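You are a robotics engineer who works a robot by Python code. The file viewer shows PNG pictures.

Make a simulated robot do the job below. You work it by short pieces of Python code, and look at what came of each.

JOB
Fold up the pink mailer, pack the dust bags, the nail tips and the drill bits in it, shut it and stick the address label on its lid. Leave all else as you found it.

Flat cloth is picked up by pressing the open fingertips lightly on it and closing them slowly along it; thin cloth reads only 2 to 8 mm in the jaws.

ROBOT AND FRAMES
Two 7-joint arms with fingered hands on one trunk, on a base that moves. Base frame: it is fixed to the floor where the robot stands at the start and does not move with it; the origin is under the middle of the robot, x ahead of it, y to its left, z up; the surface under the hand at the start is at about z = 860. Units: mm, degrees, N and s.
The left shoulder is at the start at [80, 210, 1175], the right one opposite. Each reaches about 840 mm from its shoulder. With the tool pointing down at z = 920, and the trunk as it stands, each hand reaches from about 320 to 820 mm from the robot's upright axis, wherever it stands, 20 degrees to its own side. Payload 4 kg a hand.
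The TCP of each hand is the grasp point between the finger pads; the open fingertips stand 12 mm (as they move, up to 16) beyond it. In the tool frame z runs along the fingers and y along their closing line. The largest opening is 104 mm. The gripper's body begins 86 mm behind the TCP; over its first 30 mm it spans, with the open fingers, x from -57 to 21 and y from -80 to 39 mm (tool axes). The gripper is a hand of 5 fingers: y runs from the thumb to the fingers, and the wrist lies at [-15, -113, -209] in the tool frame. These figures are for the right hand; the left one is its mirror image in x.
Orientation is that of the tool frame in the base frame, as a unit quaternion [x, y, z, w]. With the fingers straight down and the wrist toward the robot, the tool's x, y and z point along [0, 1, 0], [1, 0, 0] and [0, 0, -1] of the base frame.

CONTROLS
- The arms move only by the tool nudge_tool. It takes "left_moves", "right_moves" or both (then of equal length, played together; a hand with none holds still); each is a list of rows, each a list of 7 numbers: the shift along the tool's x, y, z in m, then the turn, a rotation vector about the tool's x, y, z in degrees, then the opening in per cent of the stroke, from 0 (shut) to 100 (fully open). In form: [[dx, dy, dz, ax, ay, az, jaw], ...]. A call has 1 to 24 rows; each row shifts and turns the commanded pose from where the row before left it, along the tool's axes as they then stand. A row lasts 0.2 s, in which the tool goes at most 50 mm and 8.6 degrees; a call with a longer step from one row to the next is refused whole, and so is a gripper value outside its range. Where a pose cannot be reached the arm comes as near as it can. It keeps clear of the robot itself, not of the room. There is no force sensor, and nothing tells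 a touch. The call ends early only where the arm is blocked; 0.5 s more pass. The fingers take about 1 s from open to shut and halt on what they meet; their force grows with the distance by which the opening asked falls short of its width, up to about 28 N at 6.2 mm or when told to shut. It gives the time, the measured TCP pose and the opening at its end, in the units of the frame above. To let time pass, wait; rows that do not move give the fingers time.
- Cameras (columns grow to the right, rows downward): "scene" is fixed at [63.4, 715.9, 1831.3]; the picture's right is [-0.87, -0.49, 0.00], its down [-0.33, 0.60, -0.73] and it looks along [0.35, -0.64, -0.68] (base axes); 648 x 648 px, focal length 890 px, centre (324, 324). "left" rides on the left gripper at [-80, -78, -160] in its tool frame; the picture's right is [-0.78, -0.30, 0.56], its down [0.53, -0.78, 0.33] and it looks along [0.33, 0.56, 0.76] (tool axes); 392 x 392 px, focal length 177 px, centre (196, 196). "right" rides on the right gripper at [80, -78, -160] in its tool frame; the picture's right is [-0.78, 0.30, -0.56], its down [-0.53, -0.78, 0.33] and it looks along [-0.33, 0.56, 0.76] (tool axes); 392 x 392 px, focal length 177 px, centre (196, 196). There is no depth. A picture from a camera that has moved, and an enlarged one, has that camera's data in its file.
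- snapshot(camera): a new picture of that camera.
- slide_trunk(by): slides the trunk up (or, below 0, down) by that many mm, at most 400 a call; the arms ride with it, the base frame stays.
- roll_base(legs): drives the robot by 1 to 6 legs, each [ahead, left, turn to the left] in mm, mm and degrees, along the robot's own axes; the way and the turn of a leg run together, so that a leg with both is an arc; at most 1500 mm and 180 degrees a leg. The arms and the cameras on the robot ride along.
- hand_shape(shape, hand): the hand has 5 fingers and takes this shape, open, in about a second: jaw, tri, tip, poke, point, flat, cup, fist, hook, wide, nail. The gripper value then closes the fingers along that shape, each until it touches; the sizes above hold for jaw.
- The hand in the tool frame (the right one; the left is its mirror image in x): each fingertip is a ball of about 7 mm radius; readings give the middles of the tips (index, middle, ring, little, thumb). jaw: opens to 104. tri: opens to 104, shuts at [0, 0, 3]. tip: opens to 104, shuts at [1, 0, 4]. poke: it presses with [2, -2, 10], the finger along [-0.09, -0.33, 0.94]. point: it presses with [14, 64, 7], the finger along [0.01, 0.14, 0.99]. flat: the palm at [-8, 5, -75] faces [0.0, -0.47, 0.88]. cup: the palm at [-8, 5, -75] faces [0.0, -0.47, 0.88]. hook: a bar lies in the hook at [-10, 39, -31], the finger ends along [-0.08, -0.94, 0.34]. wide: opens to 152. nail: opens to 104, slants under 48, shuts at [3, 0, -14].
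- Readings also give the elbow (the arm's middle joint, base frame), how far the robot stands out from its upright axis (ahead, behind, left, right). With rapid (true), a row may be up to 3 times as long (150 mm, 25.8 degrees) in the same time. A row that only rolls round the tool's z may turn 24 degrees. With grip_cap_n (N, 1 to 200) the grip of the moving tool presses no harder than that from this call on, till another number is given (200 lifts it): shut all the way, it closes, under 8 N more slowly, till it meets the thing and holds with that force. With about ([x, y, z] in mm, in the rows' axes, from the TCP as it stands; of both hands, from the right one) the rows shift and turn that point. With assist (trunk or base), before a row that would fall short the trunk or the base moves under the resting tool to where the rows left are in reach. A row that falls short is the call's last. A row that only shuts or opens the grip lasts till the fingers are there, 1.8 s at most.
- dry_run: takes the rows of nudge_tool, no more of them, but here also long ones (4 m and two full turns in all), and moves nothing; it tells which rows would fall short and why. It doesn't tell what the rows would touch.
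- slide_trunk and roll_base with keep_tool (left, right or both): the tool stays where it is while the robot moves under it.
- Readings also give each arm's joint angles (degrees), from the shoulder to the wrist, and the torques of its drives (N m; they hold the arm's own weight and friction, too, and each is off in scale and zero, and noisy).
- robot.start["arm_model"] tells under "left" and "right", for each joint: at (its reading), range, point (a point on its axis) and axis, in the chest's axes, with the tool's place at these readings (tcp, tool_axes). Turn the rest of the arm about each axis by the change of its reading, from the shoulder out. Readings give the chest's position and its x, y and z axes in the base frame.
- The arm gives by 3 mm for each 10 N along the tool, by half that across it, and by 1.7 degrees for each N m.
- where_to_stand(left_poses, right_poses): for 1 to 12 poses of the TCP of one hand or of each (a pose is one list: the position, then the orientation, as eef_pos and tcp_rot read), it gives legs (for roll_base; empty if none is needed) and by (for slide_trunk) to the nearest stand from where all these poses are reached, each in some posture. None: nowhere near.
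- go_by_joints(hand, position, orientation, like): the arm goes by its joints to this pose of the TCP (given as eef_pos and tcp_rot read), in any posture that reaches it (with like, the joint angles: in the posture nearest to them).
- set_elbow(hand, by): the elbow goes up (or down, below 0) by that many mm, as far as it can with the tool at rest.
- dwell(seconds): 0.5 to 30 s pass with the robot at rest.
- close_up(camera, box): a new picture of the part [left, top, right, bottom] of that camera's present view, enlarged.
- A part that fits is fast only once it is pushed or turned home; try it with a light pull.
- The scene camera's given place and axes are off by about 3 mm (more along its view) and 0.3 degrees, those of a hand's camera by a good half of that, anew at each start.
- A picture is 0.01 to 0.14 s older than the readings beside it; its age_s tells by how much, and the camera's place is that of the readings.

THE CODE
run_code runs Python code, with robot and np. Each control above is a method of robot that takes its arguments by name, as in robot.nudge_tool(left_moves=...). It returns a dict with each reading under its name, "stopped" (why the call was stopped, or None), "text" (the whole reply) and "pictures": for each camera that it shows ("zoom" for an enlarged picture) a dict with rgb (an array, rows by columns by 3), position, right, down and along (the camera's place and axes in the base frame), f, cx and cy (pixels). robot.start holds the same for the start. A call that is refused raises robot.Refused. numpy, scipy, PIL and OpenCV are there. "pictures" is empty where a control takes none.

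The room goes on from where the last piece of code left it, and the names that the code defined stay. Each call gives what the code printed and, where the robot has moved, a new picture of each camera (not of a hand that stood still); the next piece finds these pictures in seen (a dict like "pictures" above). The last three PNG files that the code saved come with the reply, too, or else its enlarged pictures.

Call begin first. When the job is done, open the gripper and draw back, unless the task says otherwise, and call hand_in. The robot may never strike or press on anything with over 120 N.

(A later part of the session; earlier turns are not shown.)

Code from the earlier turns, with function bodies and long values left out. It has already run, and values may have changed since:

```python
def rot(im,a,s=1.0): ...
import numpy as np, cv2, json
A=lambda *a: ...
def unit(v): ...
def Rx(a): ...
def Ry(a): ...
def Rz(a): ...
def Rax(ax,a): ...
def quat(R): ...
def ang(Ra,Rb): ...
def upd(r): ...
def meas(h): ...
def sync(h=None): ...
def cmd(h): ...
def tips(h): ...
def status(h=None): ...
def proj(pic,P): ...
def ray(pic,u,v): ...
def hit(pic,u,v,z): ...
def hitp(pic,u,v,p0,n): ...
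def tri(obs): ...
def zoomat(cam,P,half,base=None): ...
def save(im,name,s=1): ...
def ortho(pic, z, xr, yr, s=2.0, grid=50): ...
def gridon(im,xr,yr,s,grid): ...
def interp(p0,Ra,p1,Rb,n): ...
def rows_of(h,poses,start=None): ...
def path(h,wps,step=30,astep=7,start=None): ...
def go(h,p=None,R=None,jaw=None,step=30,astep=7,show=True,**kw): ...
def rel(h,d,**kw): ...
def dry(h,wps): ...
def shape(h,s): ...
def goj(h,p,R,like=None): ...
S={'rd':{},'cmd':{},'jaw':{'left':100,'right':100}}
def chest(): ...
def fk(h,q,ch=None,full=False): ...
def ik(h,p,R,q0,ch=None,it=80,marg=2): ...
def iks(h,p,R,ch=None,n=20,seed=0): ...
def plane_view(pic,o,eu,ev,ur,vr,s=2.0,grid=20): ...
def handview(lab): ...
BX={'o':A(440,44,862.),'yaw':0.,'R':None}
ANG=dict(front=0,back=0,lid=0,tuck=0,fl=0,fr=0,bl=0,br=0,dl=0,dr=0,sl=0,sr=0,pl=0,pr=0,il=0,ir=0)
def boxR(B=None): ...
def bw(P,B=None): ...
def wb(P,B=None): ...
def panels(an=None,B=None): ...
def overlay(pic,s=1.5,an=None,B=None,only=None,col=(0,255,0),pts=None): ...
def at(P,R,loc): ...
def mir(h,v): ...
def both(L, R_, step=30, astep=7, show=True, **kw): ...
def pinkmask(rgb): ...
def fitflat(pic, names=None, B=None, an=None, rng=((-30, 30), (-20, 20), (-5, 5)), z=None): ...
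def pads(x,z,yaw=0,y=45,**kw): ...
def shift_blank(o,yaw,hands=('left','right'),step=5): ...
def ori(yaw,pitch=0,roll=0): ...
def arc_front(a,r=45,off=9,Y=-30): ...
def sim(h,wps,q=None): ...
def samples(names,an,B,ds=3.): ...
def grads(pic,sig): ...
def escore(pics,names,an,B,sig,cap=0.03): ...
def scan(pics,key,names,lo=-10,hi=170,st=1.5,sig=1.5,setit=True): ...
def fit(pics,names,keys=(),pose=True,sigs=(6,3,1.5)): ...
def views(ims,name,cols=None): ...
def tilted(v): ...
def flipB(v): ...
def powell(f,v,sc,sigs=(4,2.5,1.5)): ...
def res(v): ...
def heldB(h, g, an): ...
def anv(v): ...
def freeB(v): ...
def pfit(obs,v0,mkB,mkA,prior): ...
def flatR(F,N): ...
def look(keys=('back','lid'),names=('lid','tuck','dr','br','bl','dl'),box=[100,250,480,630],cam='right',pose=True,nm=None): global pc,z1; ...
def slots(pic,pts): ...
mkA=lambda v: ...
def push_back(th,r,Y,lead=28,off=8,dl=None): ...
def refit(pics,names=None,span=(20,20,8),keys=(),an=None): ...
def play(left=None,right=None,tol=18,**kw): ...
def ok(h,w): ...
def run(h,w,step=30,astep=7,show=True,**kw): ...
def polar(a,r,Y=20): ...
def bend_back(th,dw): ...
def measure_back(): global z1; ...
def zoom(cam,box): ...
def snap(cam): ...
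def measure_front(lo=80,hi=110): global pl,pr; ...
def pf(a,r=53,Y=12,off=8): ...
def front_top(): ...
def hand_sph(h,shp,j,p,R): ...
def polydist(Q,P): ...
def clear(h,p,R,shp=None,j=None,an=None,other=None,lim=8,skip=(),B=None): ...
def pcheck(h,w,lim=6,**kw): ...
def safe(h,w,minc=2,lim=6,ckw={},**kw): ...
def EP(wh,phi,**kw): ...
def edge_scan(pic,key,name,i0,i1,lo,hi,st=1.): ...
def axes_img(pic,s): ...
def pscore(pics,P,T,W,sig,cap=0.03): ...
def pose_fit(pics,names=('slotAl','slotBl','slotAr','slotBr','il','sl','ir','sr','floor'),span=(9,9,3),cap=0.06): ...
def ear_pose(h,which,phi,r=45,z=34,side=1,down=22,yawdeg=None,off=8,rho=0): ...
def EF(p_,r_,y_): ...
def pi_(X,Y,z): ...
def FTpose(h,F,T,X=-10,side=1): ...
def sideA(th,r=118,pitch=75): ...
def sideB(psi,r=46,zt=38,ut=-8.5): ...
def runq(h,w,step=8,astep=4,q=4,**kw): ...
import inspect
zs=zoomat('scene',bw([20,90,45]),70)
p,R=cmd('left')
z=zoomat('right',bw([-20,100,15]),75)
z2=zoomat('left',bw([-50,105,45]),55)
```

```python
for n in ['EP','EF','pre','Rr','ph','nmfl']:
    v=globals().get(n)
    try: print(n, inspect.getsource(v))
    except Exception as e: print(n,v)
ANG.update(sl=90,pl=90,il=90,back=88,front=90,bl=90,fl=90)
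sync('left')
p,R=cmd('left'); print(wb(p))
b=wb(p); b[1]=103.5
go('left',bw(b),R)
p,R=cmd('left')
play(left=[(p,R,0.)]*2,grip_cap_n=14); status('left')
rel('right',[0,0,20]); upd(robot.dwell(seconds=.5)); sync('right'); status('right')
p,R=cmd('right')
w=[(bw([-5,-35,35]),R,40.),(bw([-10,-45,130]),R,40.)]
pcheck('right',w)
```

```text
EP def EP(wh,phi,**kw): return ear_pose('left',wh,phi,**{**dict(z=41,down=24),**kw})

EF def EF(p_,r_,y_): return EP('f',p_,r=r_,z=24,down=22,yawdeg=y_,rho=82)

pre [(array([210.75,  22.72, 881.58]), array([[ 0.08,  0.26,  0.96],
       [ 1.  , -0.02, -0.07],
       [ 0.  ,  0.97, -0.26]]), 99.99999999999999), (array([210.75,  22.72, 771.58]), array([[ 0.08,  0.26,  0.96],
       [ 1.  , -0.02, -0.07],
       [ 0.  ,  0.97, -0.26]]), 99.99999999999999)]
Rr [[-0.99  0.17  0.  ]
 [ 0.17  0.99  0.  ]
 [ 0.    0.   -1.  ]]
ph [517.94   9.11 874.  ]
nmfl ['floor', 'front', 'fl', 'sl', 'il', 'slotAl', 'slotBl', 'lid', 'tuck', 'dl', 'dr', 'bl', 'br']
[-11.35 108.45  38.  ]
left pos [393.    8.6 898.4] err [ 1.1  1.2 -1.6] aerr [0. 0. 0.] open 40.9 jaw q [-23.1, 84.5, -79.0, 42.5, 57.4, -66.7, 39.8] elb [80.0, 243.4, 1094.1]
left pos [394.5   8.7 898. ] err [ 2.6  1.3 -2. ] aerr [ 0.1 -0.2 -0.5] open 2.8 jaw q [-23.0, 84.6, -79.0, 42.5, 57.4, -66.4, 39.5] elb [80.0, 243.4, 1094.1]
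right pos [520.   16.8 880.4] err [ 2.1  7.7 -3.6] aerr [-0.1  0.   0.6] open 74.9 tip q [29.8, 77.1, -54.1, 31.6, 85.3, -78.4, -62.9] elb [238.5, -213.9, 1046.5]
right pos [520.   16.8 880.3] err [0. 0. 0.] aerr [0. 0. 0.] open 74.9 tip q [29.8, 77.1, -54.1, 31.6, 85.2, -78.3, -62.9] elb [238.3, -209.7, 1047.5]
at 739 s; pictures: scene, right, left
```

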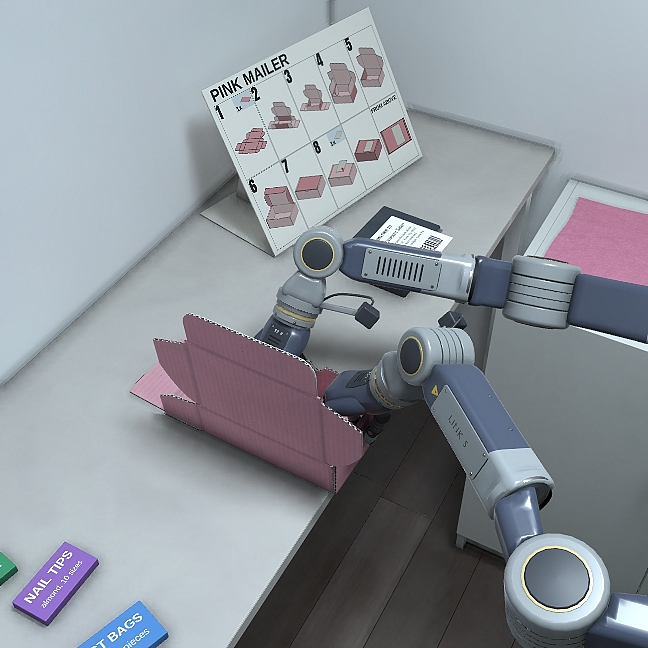

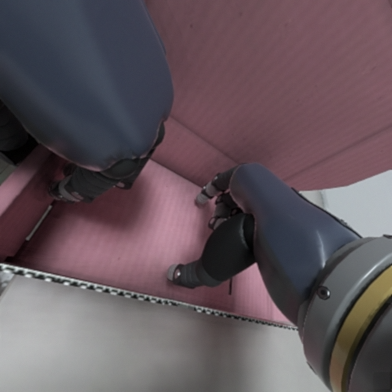

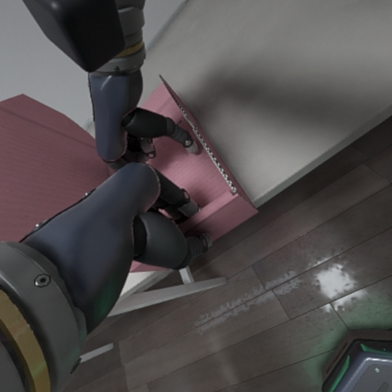

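```python
p,R=cmd('right')
w=[(bw([-5,-30,35]),R,40.),(bw([-15,-45,140]),R,40.)]
safe('right',w)
w=[(A(470,-170,1060),ori(60,0),40.),(A(330,-330,1080),ori(20,5),40.)]
pcheck('right',w); print(dry('right',[(a,b) for a,b,c in w])); sim('right',w)
```

```text
right pos [ 541.1   -9.  1002.6] err [ 1.4 -1.4  0.6] aerr [ 0.1  0.1 -0. ] open 39.1 tip q [25.3, 93.9, -49.1, 14.8, 85.5, -89.4, -66.7] elb [251.6, -190.2, 1133.6]
every row is in reach
right fingertips at the last pose, as now bent (base frame): [[355.0, -321.0, 1079.0], [325.0, -342.0, 1127.0], [327.0, -358.0, 1135.0], [330.0, -370.0, 1141.0], [304.0, -340.0, 1075.0]]
sim right [  94.   76.  -37.   95.   80. -101.   -6.] worst 0.3 elbow [  40. -440. 1037.] wrist [ 212. -389. 1278.]
at 740 s; pictures: scene, right
```

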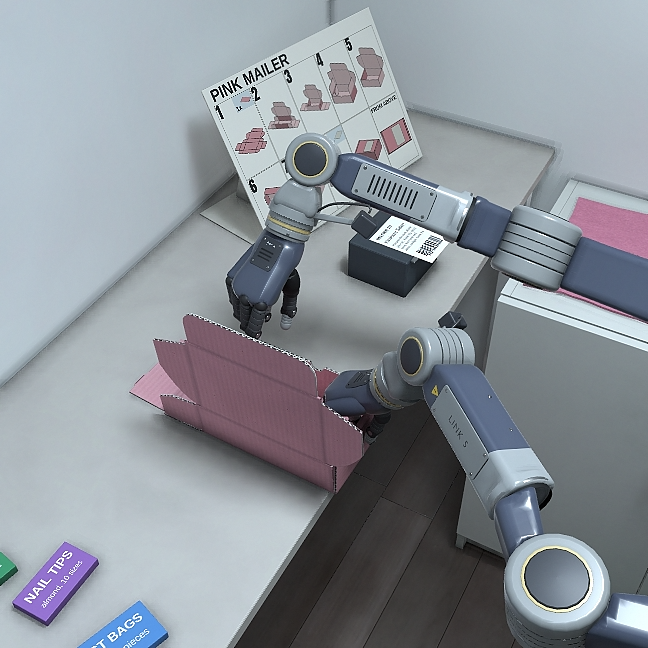

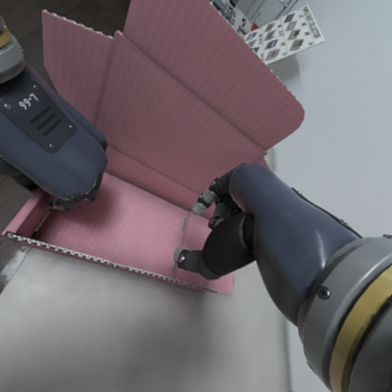

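```python
w=[(A(440,-170,1060),ori(60,0),40.),(A(300,-300,1080),ori(15,5),40.)]
run('right',w)
# push box a little onto the table first
p,R=cmd('left'); go('left',p+A(20,0,0),R,step=10); BX['o']=BX['o']+A(20,0,0)
def leg_to(x,y,hd):
    x0,y0,h0=S['rd']['robot x, y, heading']; d=Rz(-h0)@A(x-x0,y-y0,0); return [float(d[0]),float(d[1]),float(hd-h0)]
print(leg_to(-207,20,-5))
r=upd(robot.roll_base(legs=[leg_to(-190,20,-5)],keep_tool='both')); print(r['stopped'],S['rd']['robot x, y, heading']); status(); 
```

```text
right pos [ 299.3 -302.  1080.3] err [-0.7 -2.   0.3] aerr [ 0.5 -0.2 -0.4] open 40.0 tip q [94.7, 75.5, -34.0, 106.2, 80.0, -105.2, 6.9] elb [35.4, -441.1, 1026.3]
left pos [415.6   7.8 898.4] err [ 3.7  0.4 -1.6] aerr [-0.   0.  -0.2] open 1.6 jaw q [-26.7, 85.9, -77.2, 33.5, 58.9, -65.0, 34.2] elb [79.0, 220.5, 1092.3]
[12.616402037471536, 28.31671590472462, -29.2]
None [-185.6, 19.7, -5.9]
left pos [415.7   4.  898.6] err [ 3.8 -3.4 -1.4] aerr [-0.  -0.5 -0.7] open 2.2 jaw q [18.9, 81.3, -80.4, 79.1, 50.4, -80.1, 59.9] elb [200.3, 306.1, 1072.5]
right pos [ 296.6 -307.7 1079.5] err [-3.4 -7.7 -0.5] aerr [ 0.3  0.3 -0.7] open 40.0 tip q [58.5, 82.8, -45.8, 96.8, 77.6, -93.4, 10.0] elb [-5.8, -472.4, 1070.4]
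at 750 s; pictures: scene, right, left
```

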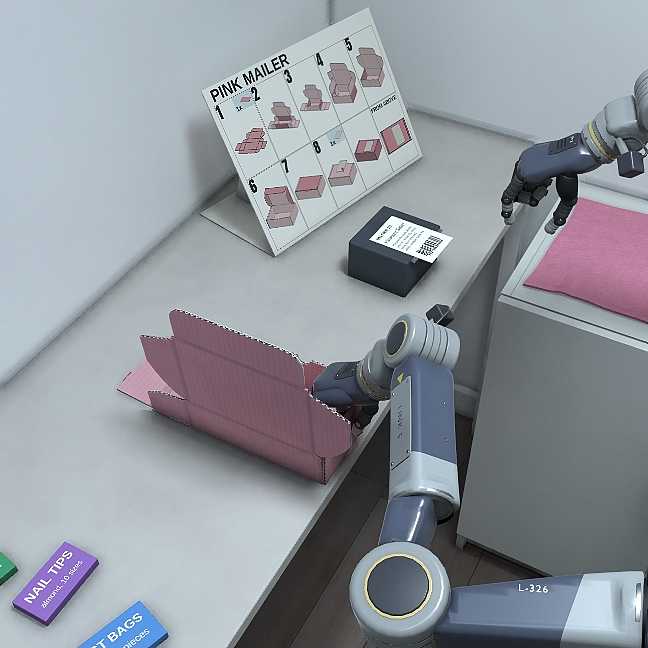

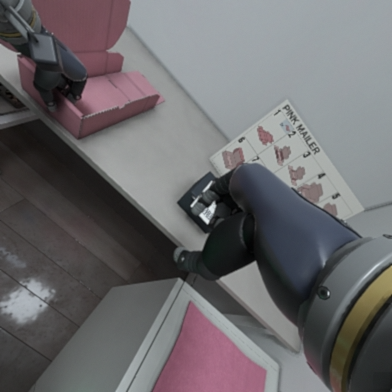

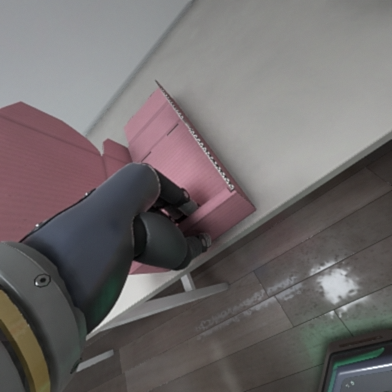

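```python
sync()
BX['o']=A(520,6,862.)
zs=zoomat('scene',bw([0,0,60]),170); zr=zoomat('right',bw([0,0,30]),100); pl=snap('left')
views([overlay(zs,1.2),overlay(zr,2)],'a.png')
p,R=cmd('left'); c=BX['o'].copy(); c1=A(530,10,862.)
def turn(p,R,c,c1,dy,n=6,lift=3):
    return [(c+(c1-c)*t+Rz(dy*t)@(p-c)+A(0,0,lift),Rz(dy*t)@R) for t in np.arange(1,n+1)/n]
w=turn(p,R,c,c1,-90); print(dry('left',w)); sim('left',w)
```

```text
left hand would fall short: row 6 (row 6: joint 4 at its end (1 is at the shoulder); short by 18.0 mm and 9.0 degrees; no clear posture reaches the last pose from here; it does with the base 100.0 mm ahead and 0.0 to the left; it does with the tool turned by [19.0, -23.0, -1.0] degrees about the base axes; with assist the robot looks for a place from which the rows are in reach)
left fingertips at the last pose, as now bent (base frame): [[521.0, 105.0, 896.0], [538.0, 104.0, 897.0], [553.0, 102.0, 902.0], [569.0, 105.0, 913.0], [528.0, 123.0, 899.0]]
sim left [  7.  89. -65.   4.  99. -87. -93.] worst 22.4 elbow [ 218.  244. 1106.] wrist [ 517.  215. 1118.]
at 750 s; pictures: scene, a.png
```

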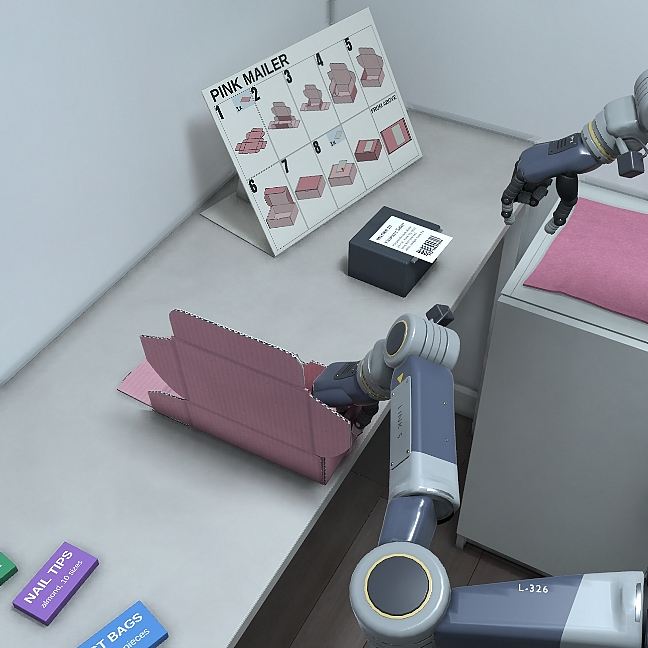

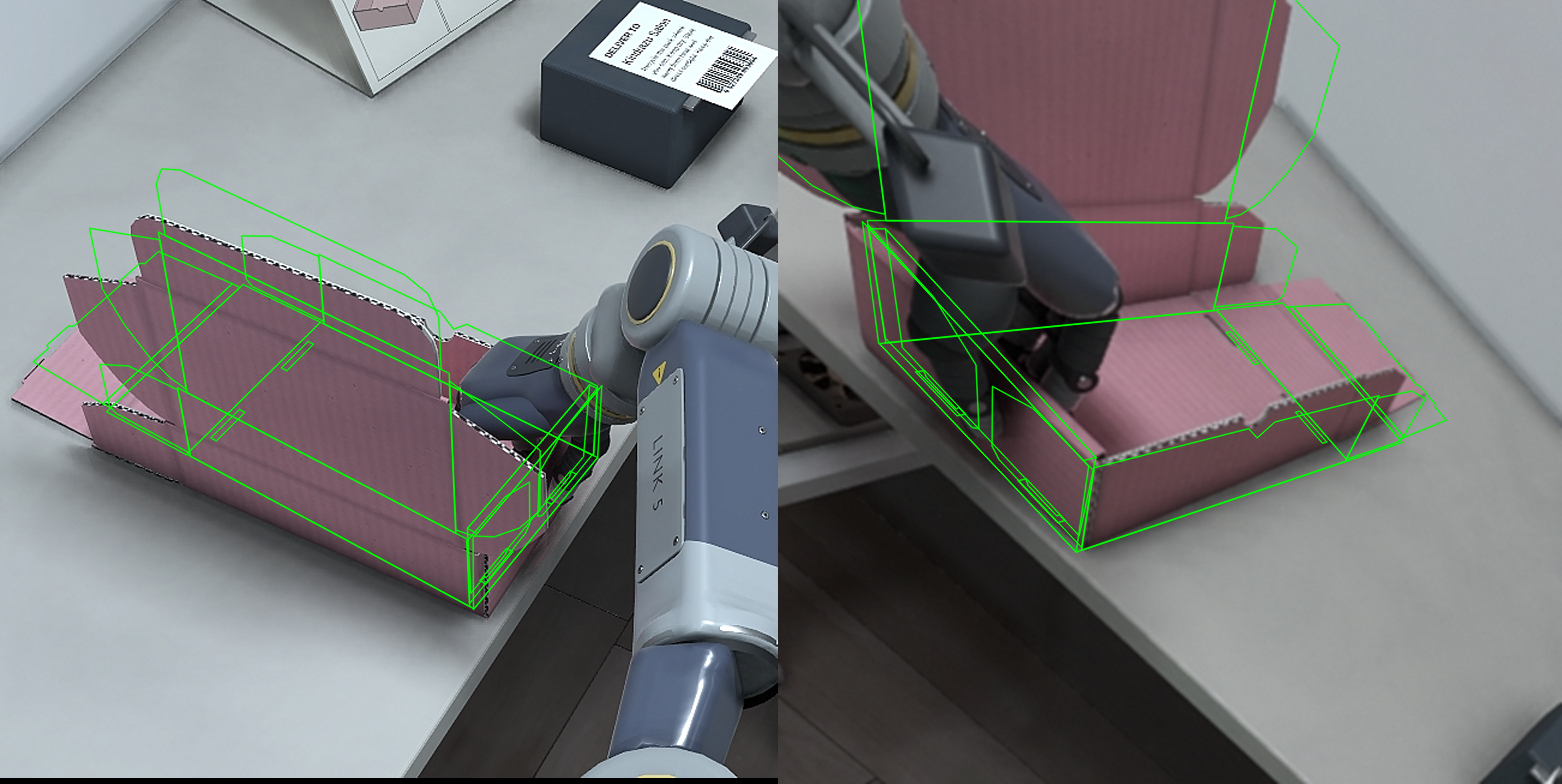

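```python
r=upd(robot.roll_base(legs=[leg_to(-110,20,-8)],keep_tool='both')); print(r['stopped'],S['rd']['robot x, y, heading']); sync()
p,R=cmd('left'); c=A(519,19,862.); c1=A(520,20,862.)
w=turn(p,R,c,c1,-92,lift=2); sim('left',w)
run('left',w,step=20,astep=6)
BX.update(o=c1,yaw=0)
zs=zoomat('scene',bw([0,-30,60]),190); zr=zoomat('right',bw([0,-30,30]),110)
views([overlay(zs,1.2),overlay(zr,2)],'a.png')
```

```text
None [-108.0, 15.9, -7.9]
sim left [ 31.  81. -71.  47. 104. -89. -75.] worst 0.1 elbow [ 264.  349. 1070.] wrist [ 535.  226. 1116.]
left pos [509.7 127.8 902. ] err [3.2 1.3 0.7] aerr [-0.1 -0.2 -0.1] open 2.1 jaw q [31.7, 80.3, -68.6, 47.6, 101.4, -89.8, -74.6] elb [263.6, 348.1, 1063.0]
at 757 s; pictures: scene, left, a.png
```

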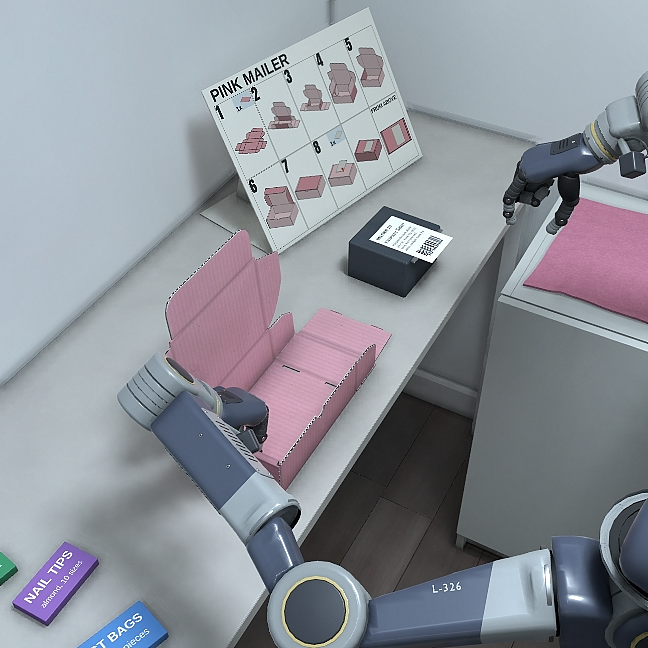

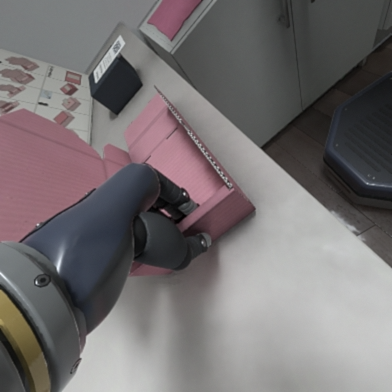

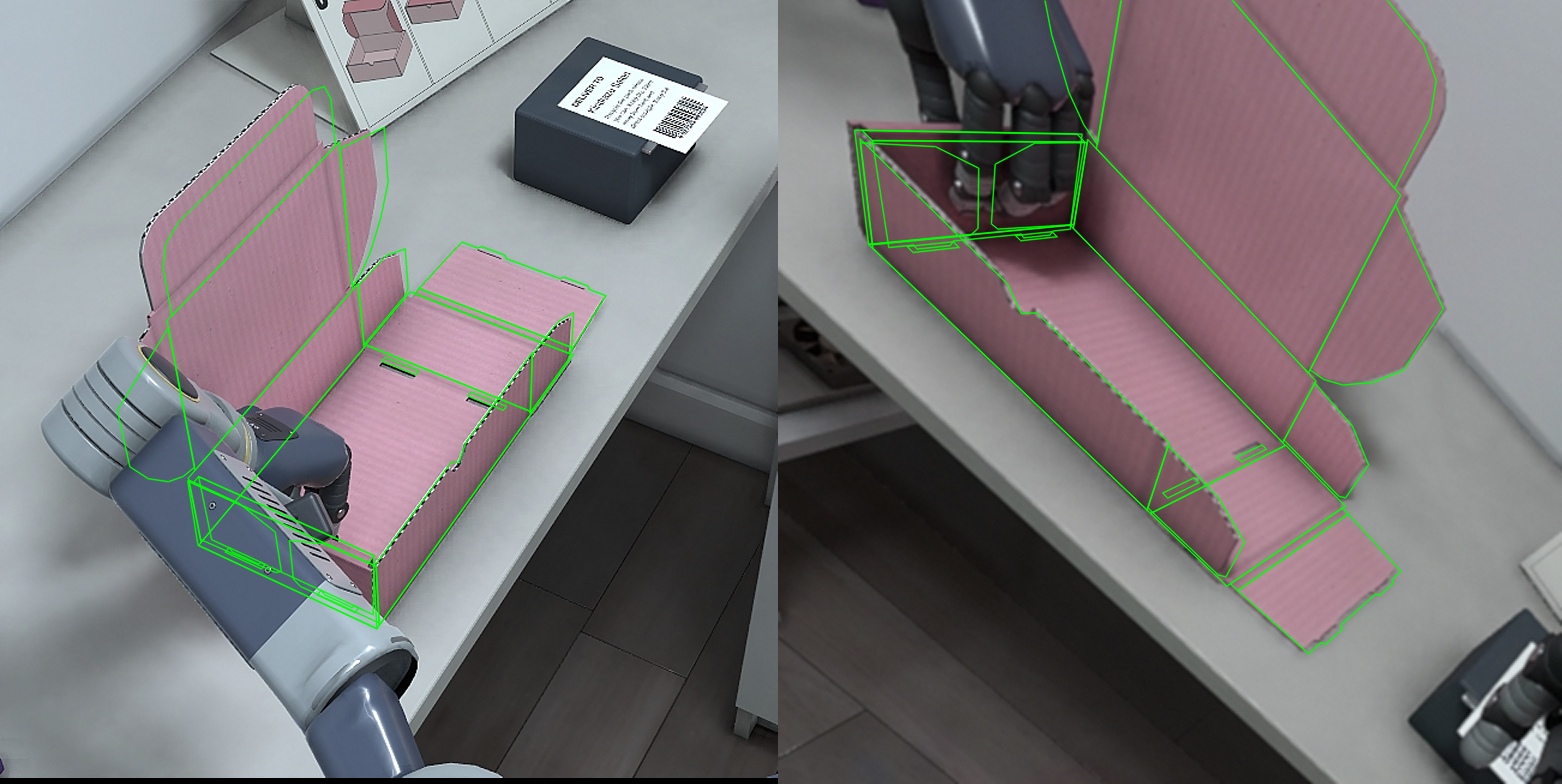

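```python
p,R=cmd('left'); go('left',p+A(0,0,-2),R,show=False)
go('left',jaw=36,show=False); upd(robot.dwell(seconds=.5)); sync('left')
p,R=cmd('left')
run('left',[(p+A(-10,0,60),R,36.)])
p,R=cmd('left')
w=[(A(470,90,975),ori(-50,0),36.),(A(450,30,975),ori(0,0),36.)]
safe('left',w)
zs=zoomat('scene',bw([0,-30,60]),190); zr=zoomat('right',bw([0,-30,30]),110); pl=snap('left')
fit([zs,zr],['floor','front','fr','br','sr','ir','slotAr','slotBr','back','lid','tuck','dr'],keys=('front','back'),sigs=(3,1.5))
views([overlay(zs,1.2),overlay(zr,2)],'a.png'); save(overlay(pl,2),'b.png')
```

```text
left pos [499.1 125.7 958.7] err [ 2.2 -1.1 -1. ] aerr [0.  0.1 0.1] open 37.8 jaw q [32.7, 85.3, -66.4, 50.5, 103.7, -93.9, -69.5] elb [261.4, 355.4, 1091.3]
left pos [449.2  30.  973.9] err [-0.8  0.  -1.1] aerr [ 0.1 -0.1  0.2] open 37.8 jaw q [28.5, 94.5, -82.4, 94.6, 59.3, -86.9, 73.6] elb [273.7, 335.9, 1148.7]
fit [518.4  25.5 862. ] 0.4 {'front': 89.9, 'back': 85.5} 0.57
at 764 s; pictures: scene, left, a.png, b.png
```

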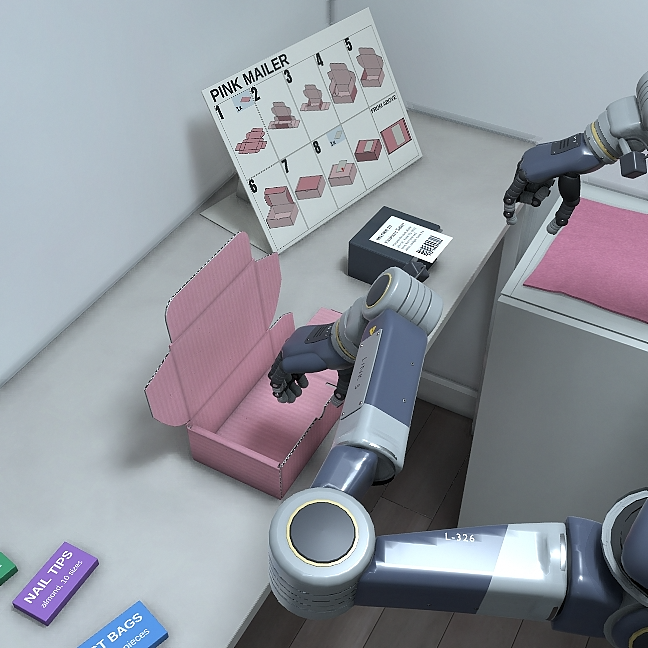

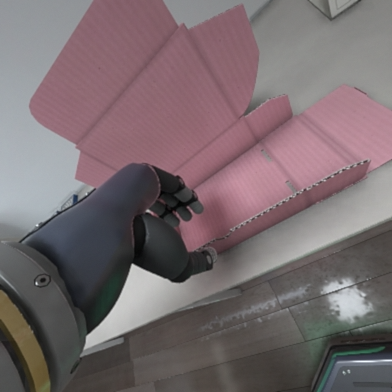

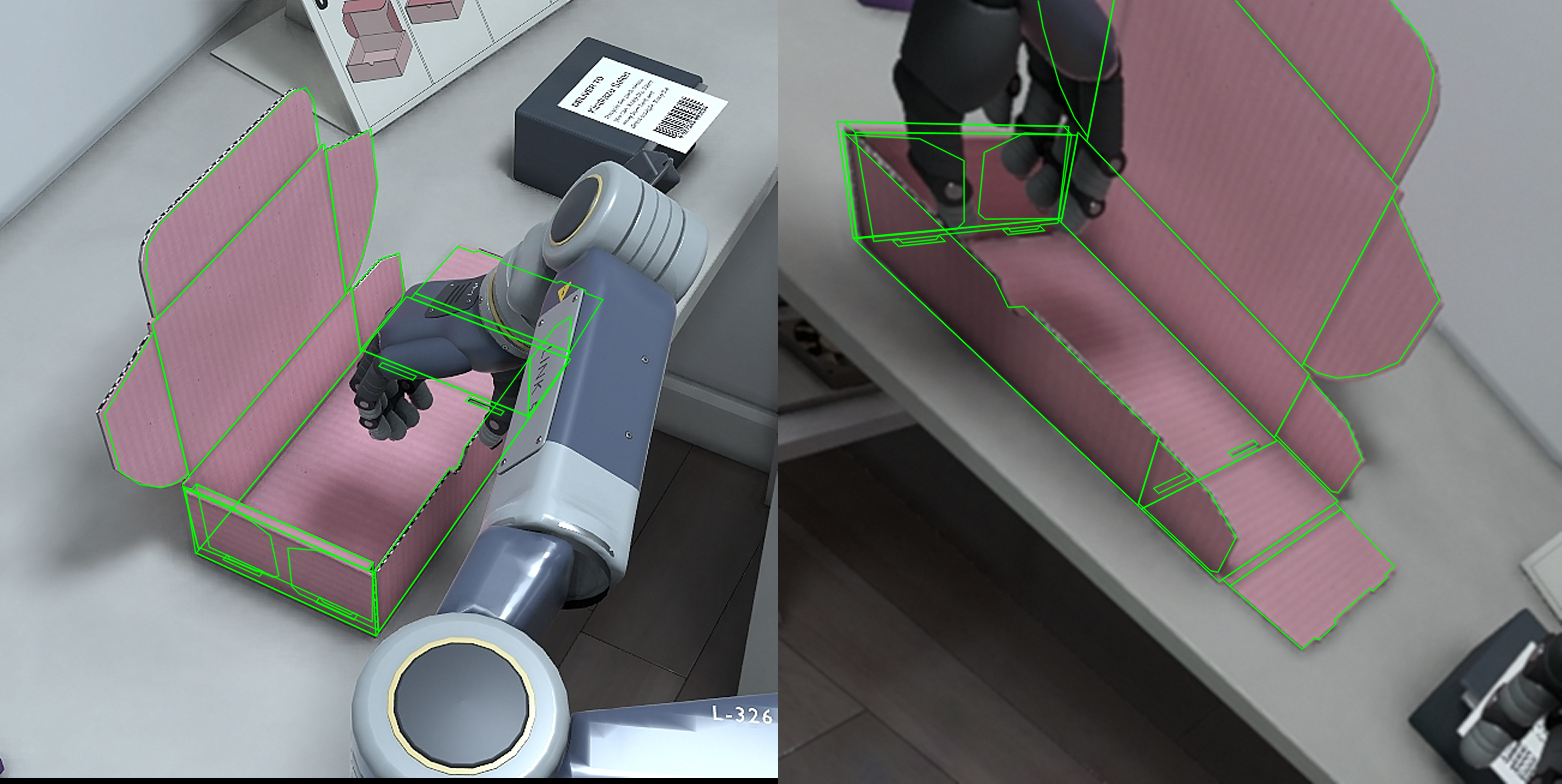

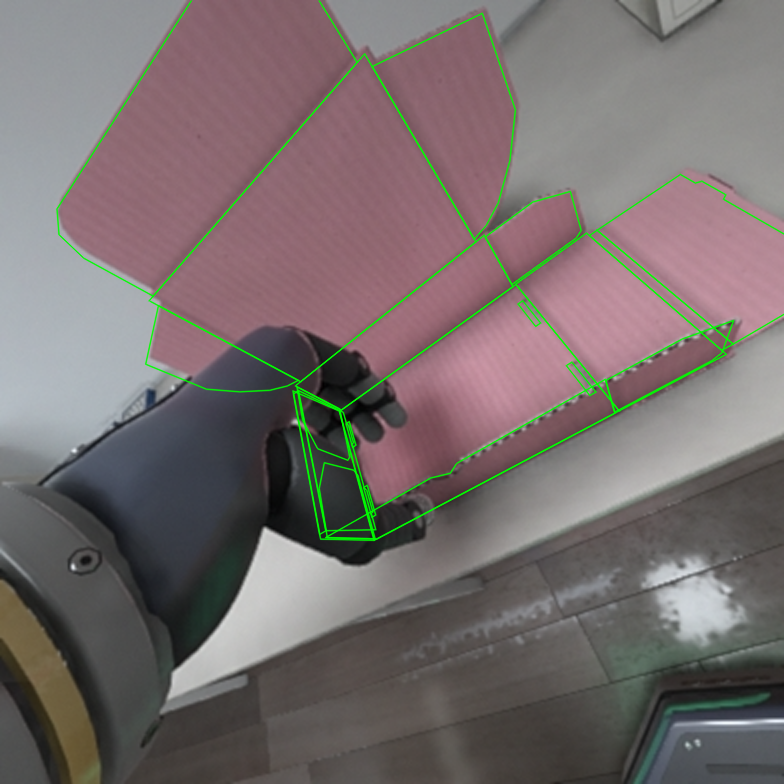

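```python
R=ori(0.4,0); g=bw([-70,0,36])
run('left',[(g+A(0,0,55),R,36.),(g,R,36.)],step=20)
play(left=[(g,R,0.)]*2,grip_cap_n=10); status('left')
p,R=cmd('left'); c=BX['o'].copy(); c[1]-=2; c1=A(494,10,862.)
w=turn(p,R,c,c1,-88,lift=0); sim('left',w)
run('left',w,step=20,astep=5)
BX.update(o=c1,yaw=-88)
zs=zoomat('scene',bw([0,-30,60]),190); zr=zoomat('right',bw([0,-30,30]),130)
views([overlay(zs,1.2),overlay(zr,2)],'a.png')
```

```text
left pos [449.2  25.7 900.1] err [0.8 0.7 2.1] aerr [0.2 0.1 0.1] open 37.8 jaw q [28.0, 85.7, -89.6, 95.0, 49.7, -82.1, 77.8] elb [276.1, 334.3, 1103.7]
left pos [449.1  25.7 900.1] err [0.7 0.7 2.1] aerr [0.2 0.1 0.1] open 0.7 jaw q [28.0, 85.7, -89.6, 95.0, 49.7, -82.1, 77.7] elb [276.1, 334.3, 1103.7]
sim left [ 35.  81. -78.  59. 108. -75. -60.] worst 0.0 elbow [ 256.  363. 1076.] wrist [ 503.  194. 1107.]
left pos [493.6  77.3 899. ] err [ 0.6 -2.7  1. ] aerr [0.1 0.1 0. ] open 0.1 jaw q [34.4, 81.2, -76.3, 59.3, 106.4, -76.7, -58.4] elb [256.5, 364.1, 1068.8]
at 772 s; pictures: scene, left, a.png
```

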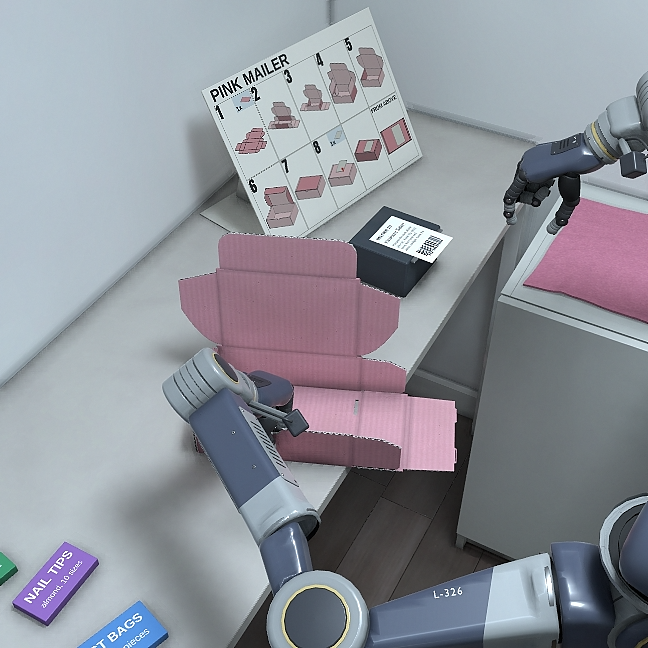

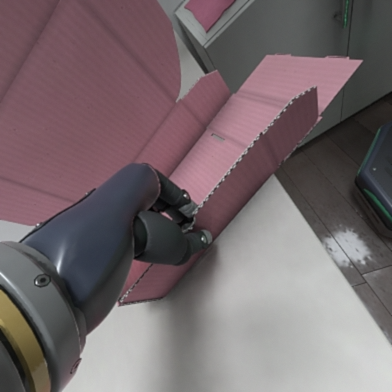

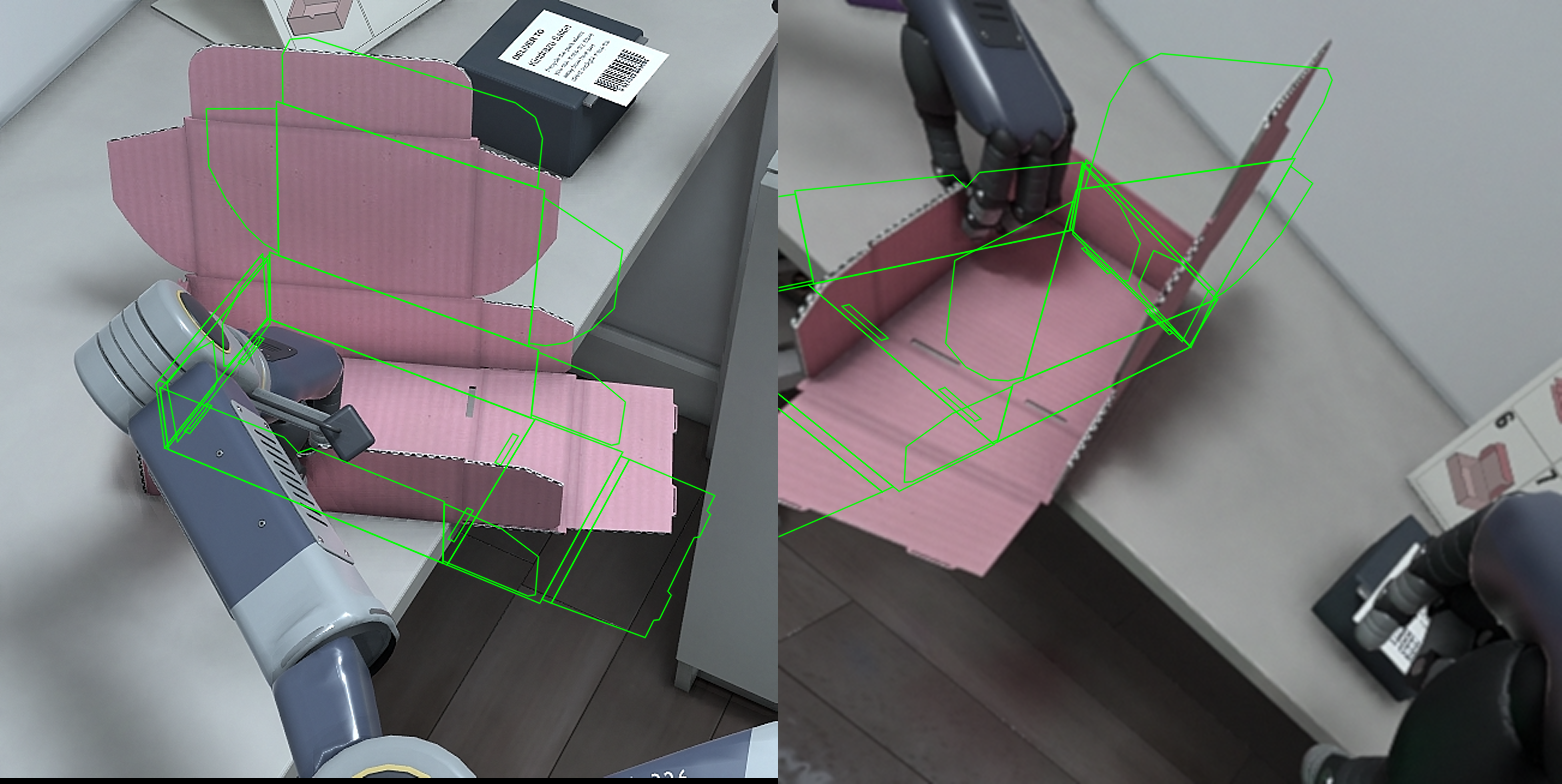

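```python
nmR=['floor','front','fr','br','sr','ir','slotAr','slotBr','back','lid','tuck','dr','dl']
gp=meas('left')[0]
BX.update(yaw=-66); BX['o']=A(gp[0],gp[1],862)+Rz(-66)@A(70,0,0)
pl=snap('left')
refit([zs,zr,pl],nmR,span=(12,12,6))
views([overlay(zs,1.2),overlay(zr,2)],'a.png')
p,R=cmd('left'); c=BX['o'].copy(); c1=A(494,10,862.)
w=turn(p,R,c,c1,-87-BX['yaw'],lift=0,n=3); sim('left',w); print(dry('left',w))
```

```text
fit [517.4  15.8 862. ] -67.1 {} 0.57
sim left [ 26.  83. -75.  44. 111. -90. -82.] worst 0.0 elbow [ 277.  323. 1075.] wrist [ 541.  182. 1107.]
every row is in reach
left fingertips at the last pose, as now bent (base frame): [[485.0, 73.0, 892.0], [502.0, 73.0, 894.0], [519.0, 68.0, 897.0], [533.0, 63.0, 910.0], [495.0, 87.0, 894.0]]
at 772 s; pictures: scene, a.png
```

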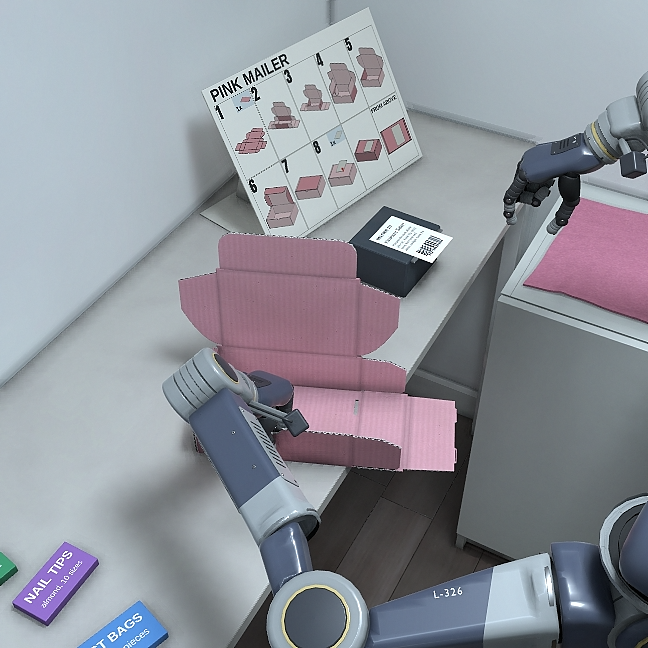

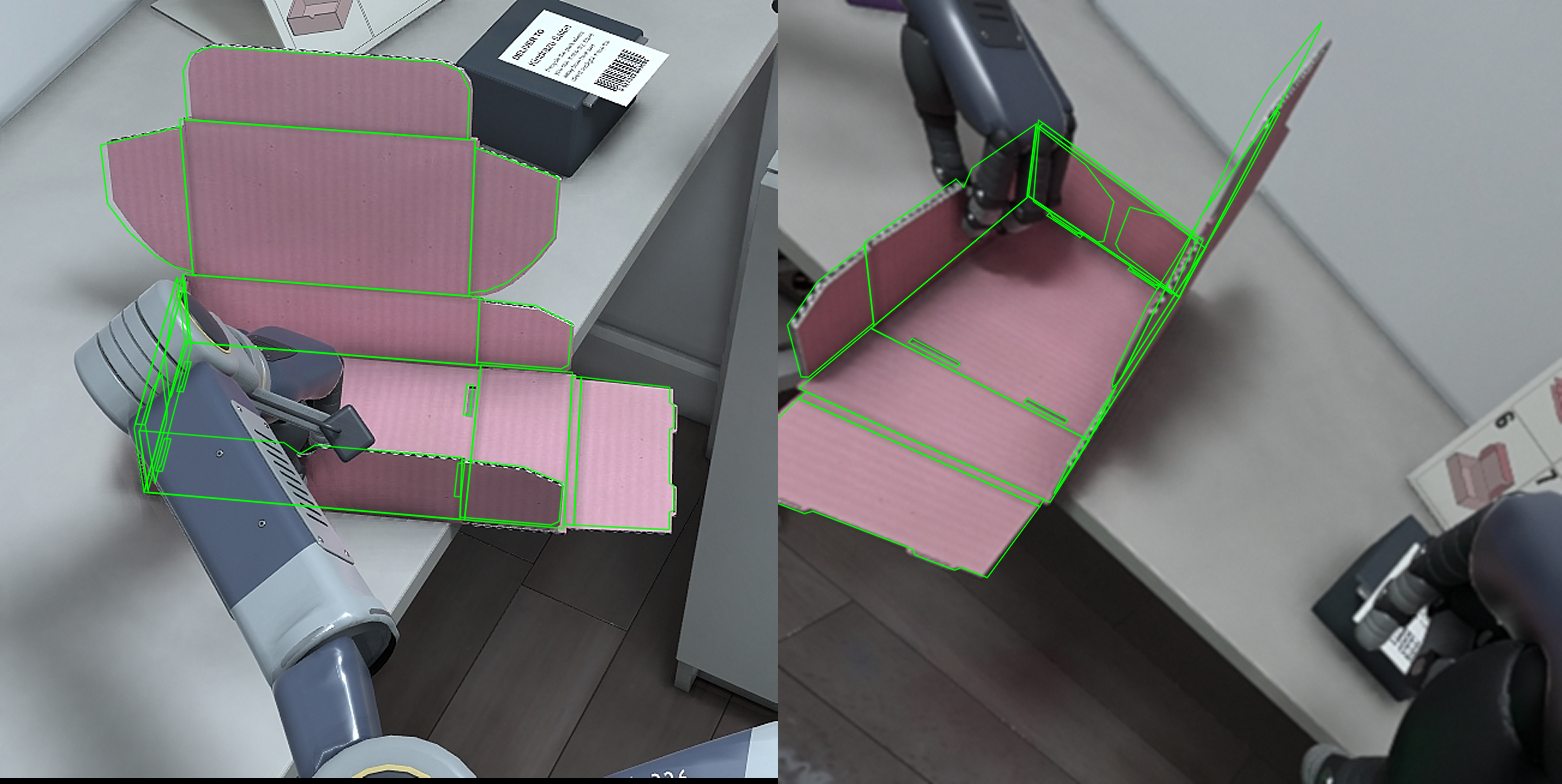

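```python
run('left',w,step=10,astep=4)
BX.update(o=c1.copy(),yaw=-87)
zs=zoomat('scene',bw([0,-30,60]),190); zr=zoomat('right',bw([0,-30,30]),130); pl=snap('left')
refit([zs,zr,pl],nmR,span=(12,12,6))
views([overlay(zs,1.2),overlay(zr,2)],'a.png')
```

```text
left pos [492.8  76.5 898.7] err [-0.1 -2.2  0.7] aerr [-0.3  0.4  0.2] open 0.1 jaw q [26.2, 82.1, -73.4, 44.7, 109.6, -90.3, -80.5] elb [274.7, 324.3, 1073.0]
fit [485.5   9.6 862. ] -95.6 {} 0.5
at 774 s; pictures: scene, left, a.png
```

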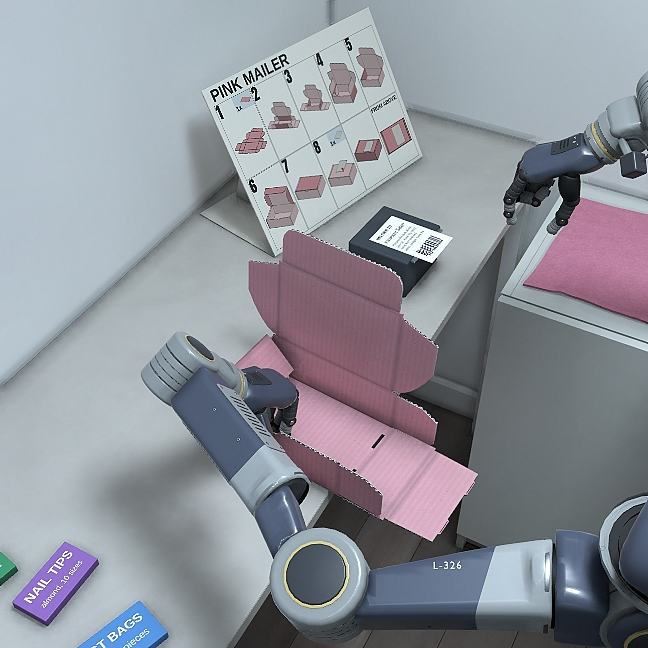

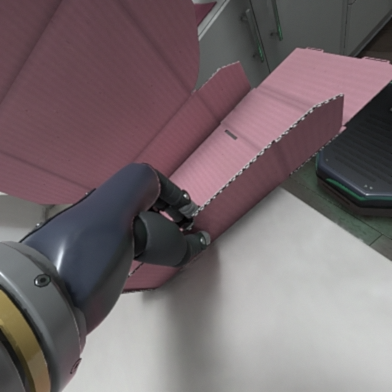

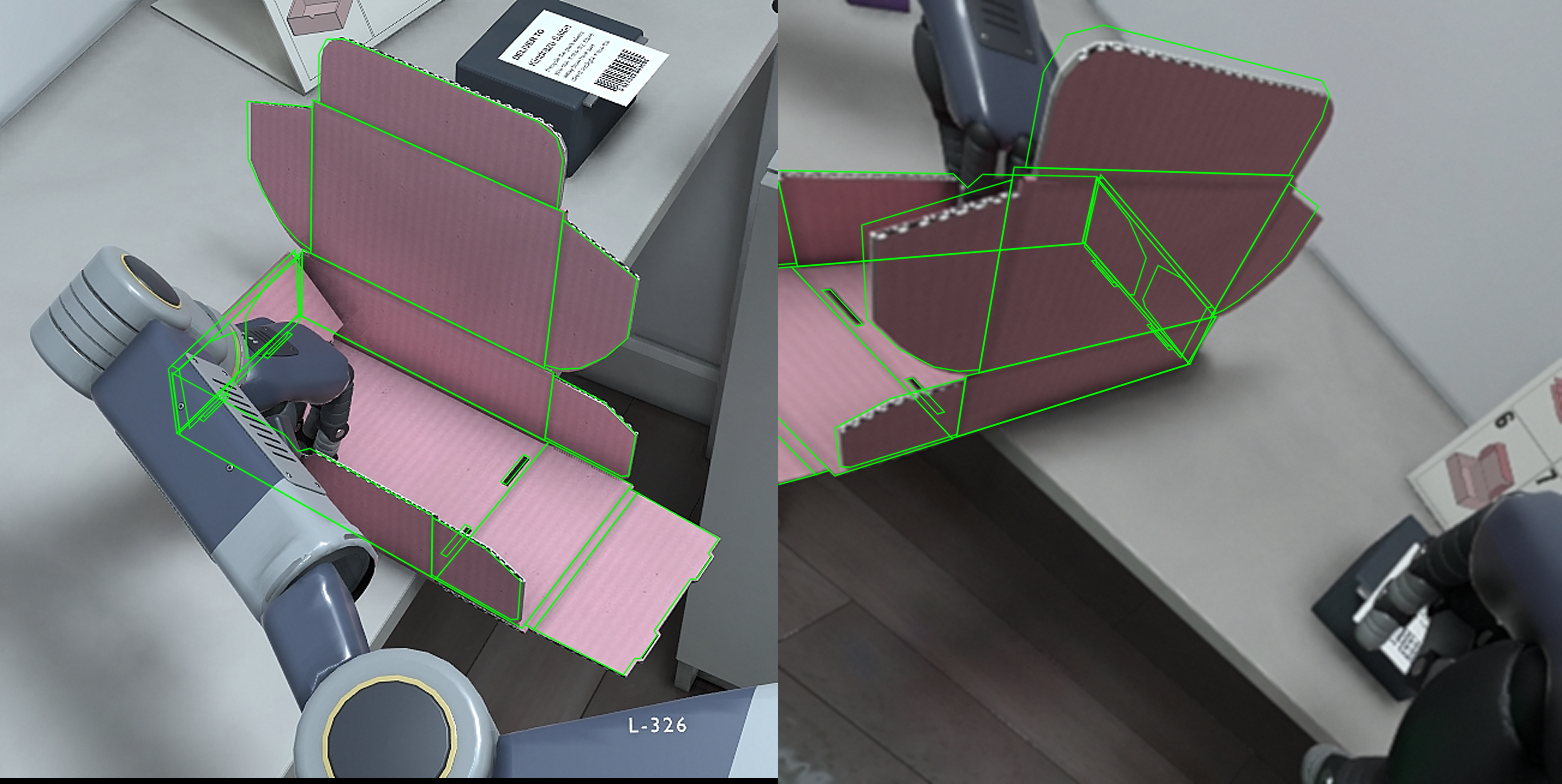

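```python
z1=zoomat('scene',bw([20,85,40]),54); z2=zoomat('scene',bw([0,-235,0]),54); z3=zoomat('left',bw([-20,90,30]),70)
views([z1['rgb'],z2['rgb']],'a.png'); save(z3,'b.png',2)
```

```text
at 774 s; pictures: a.png, b.png
```

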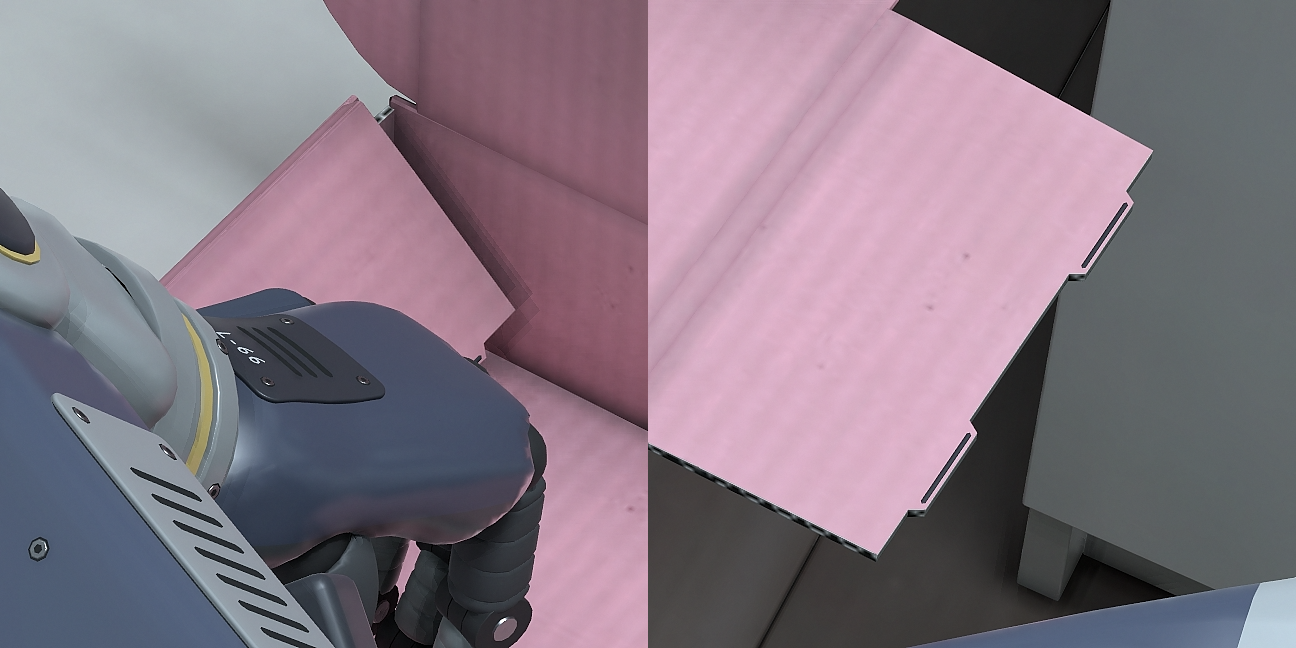

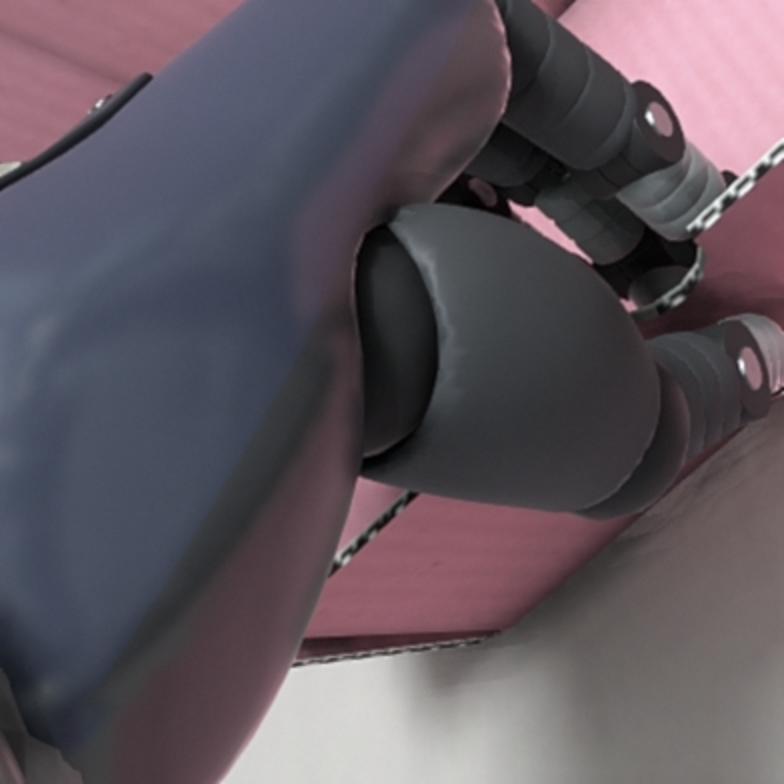

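```python
p,R=cmd('left'); c=BX['o'].copy(); c1=A(496,10,862.)
w=turn(p,R,c,c1,12,lift=0,n=3)
w=[(A(p[0]+(4)*(i+1)/3,p[1],p[2]),Rr_) for i,(pp,Rr_) in enumerate(w)]
run('left',w,step=5,astep=2)
ANG.update(pl=65,il=65,sl=85)
BX.update(o=A(494,10,862.),yaw=-90)
zs=zoomat('scene',bw([0,-30,60]),190); zr=zoomat('right',bw([0,-30,30]),130); pl=snap('left')
refit([zs,pl],nmR,span=(12,12,6))
views([overlay(zs,1.2),overlay(pl,2)],'a.png')
```

```text
left pos [498.2  79.  898.2] err [1.3 0.3 0.2] aerr [0.2 0.2 0.1] open 0.1 jaw q [30.7, 82.1, -75.1, 52.3, 108.6, -82.5, -68.0] elb [268.1, 345.3, 1072.1]
fit [493.   14.9 862. ] -93.1 {} 0.54
at 776 s; pictures: scene, left, a.png
```

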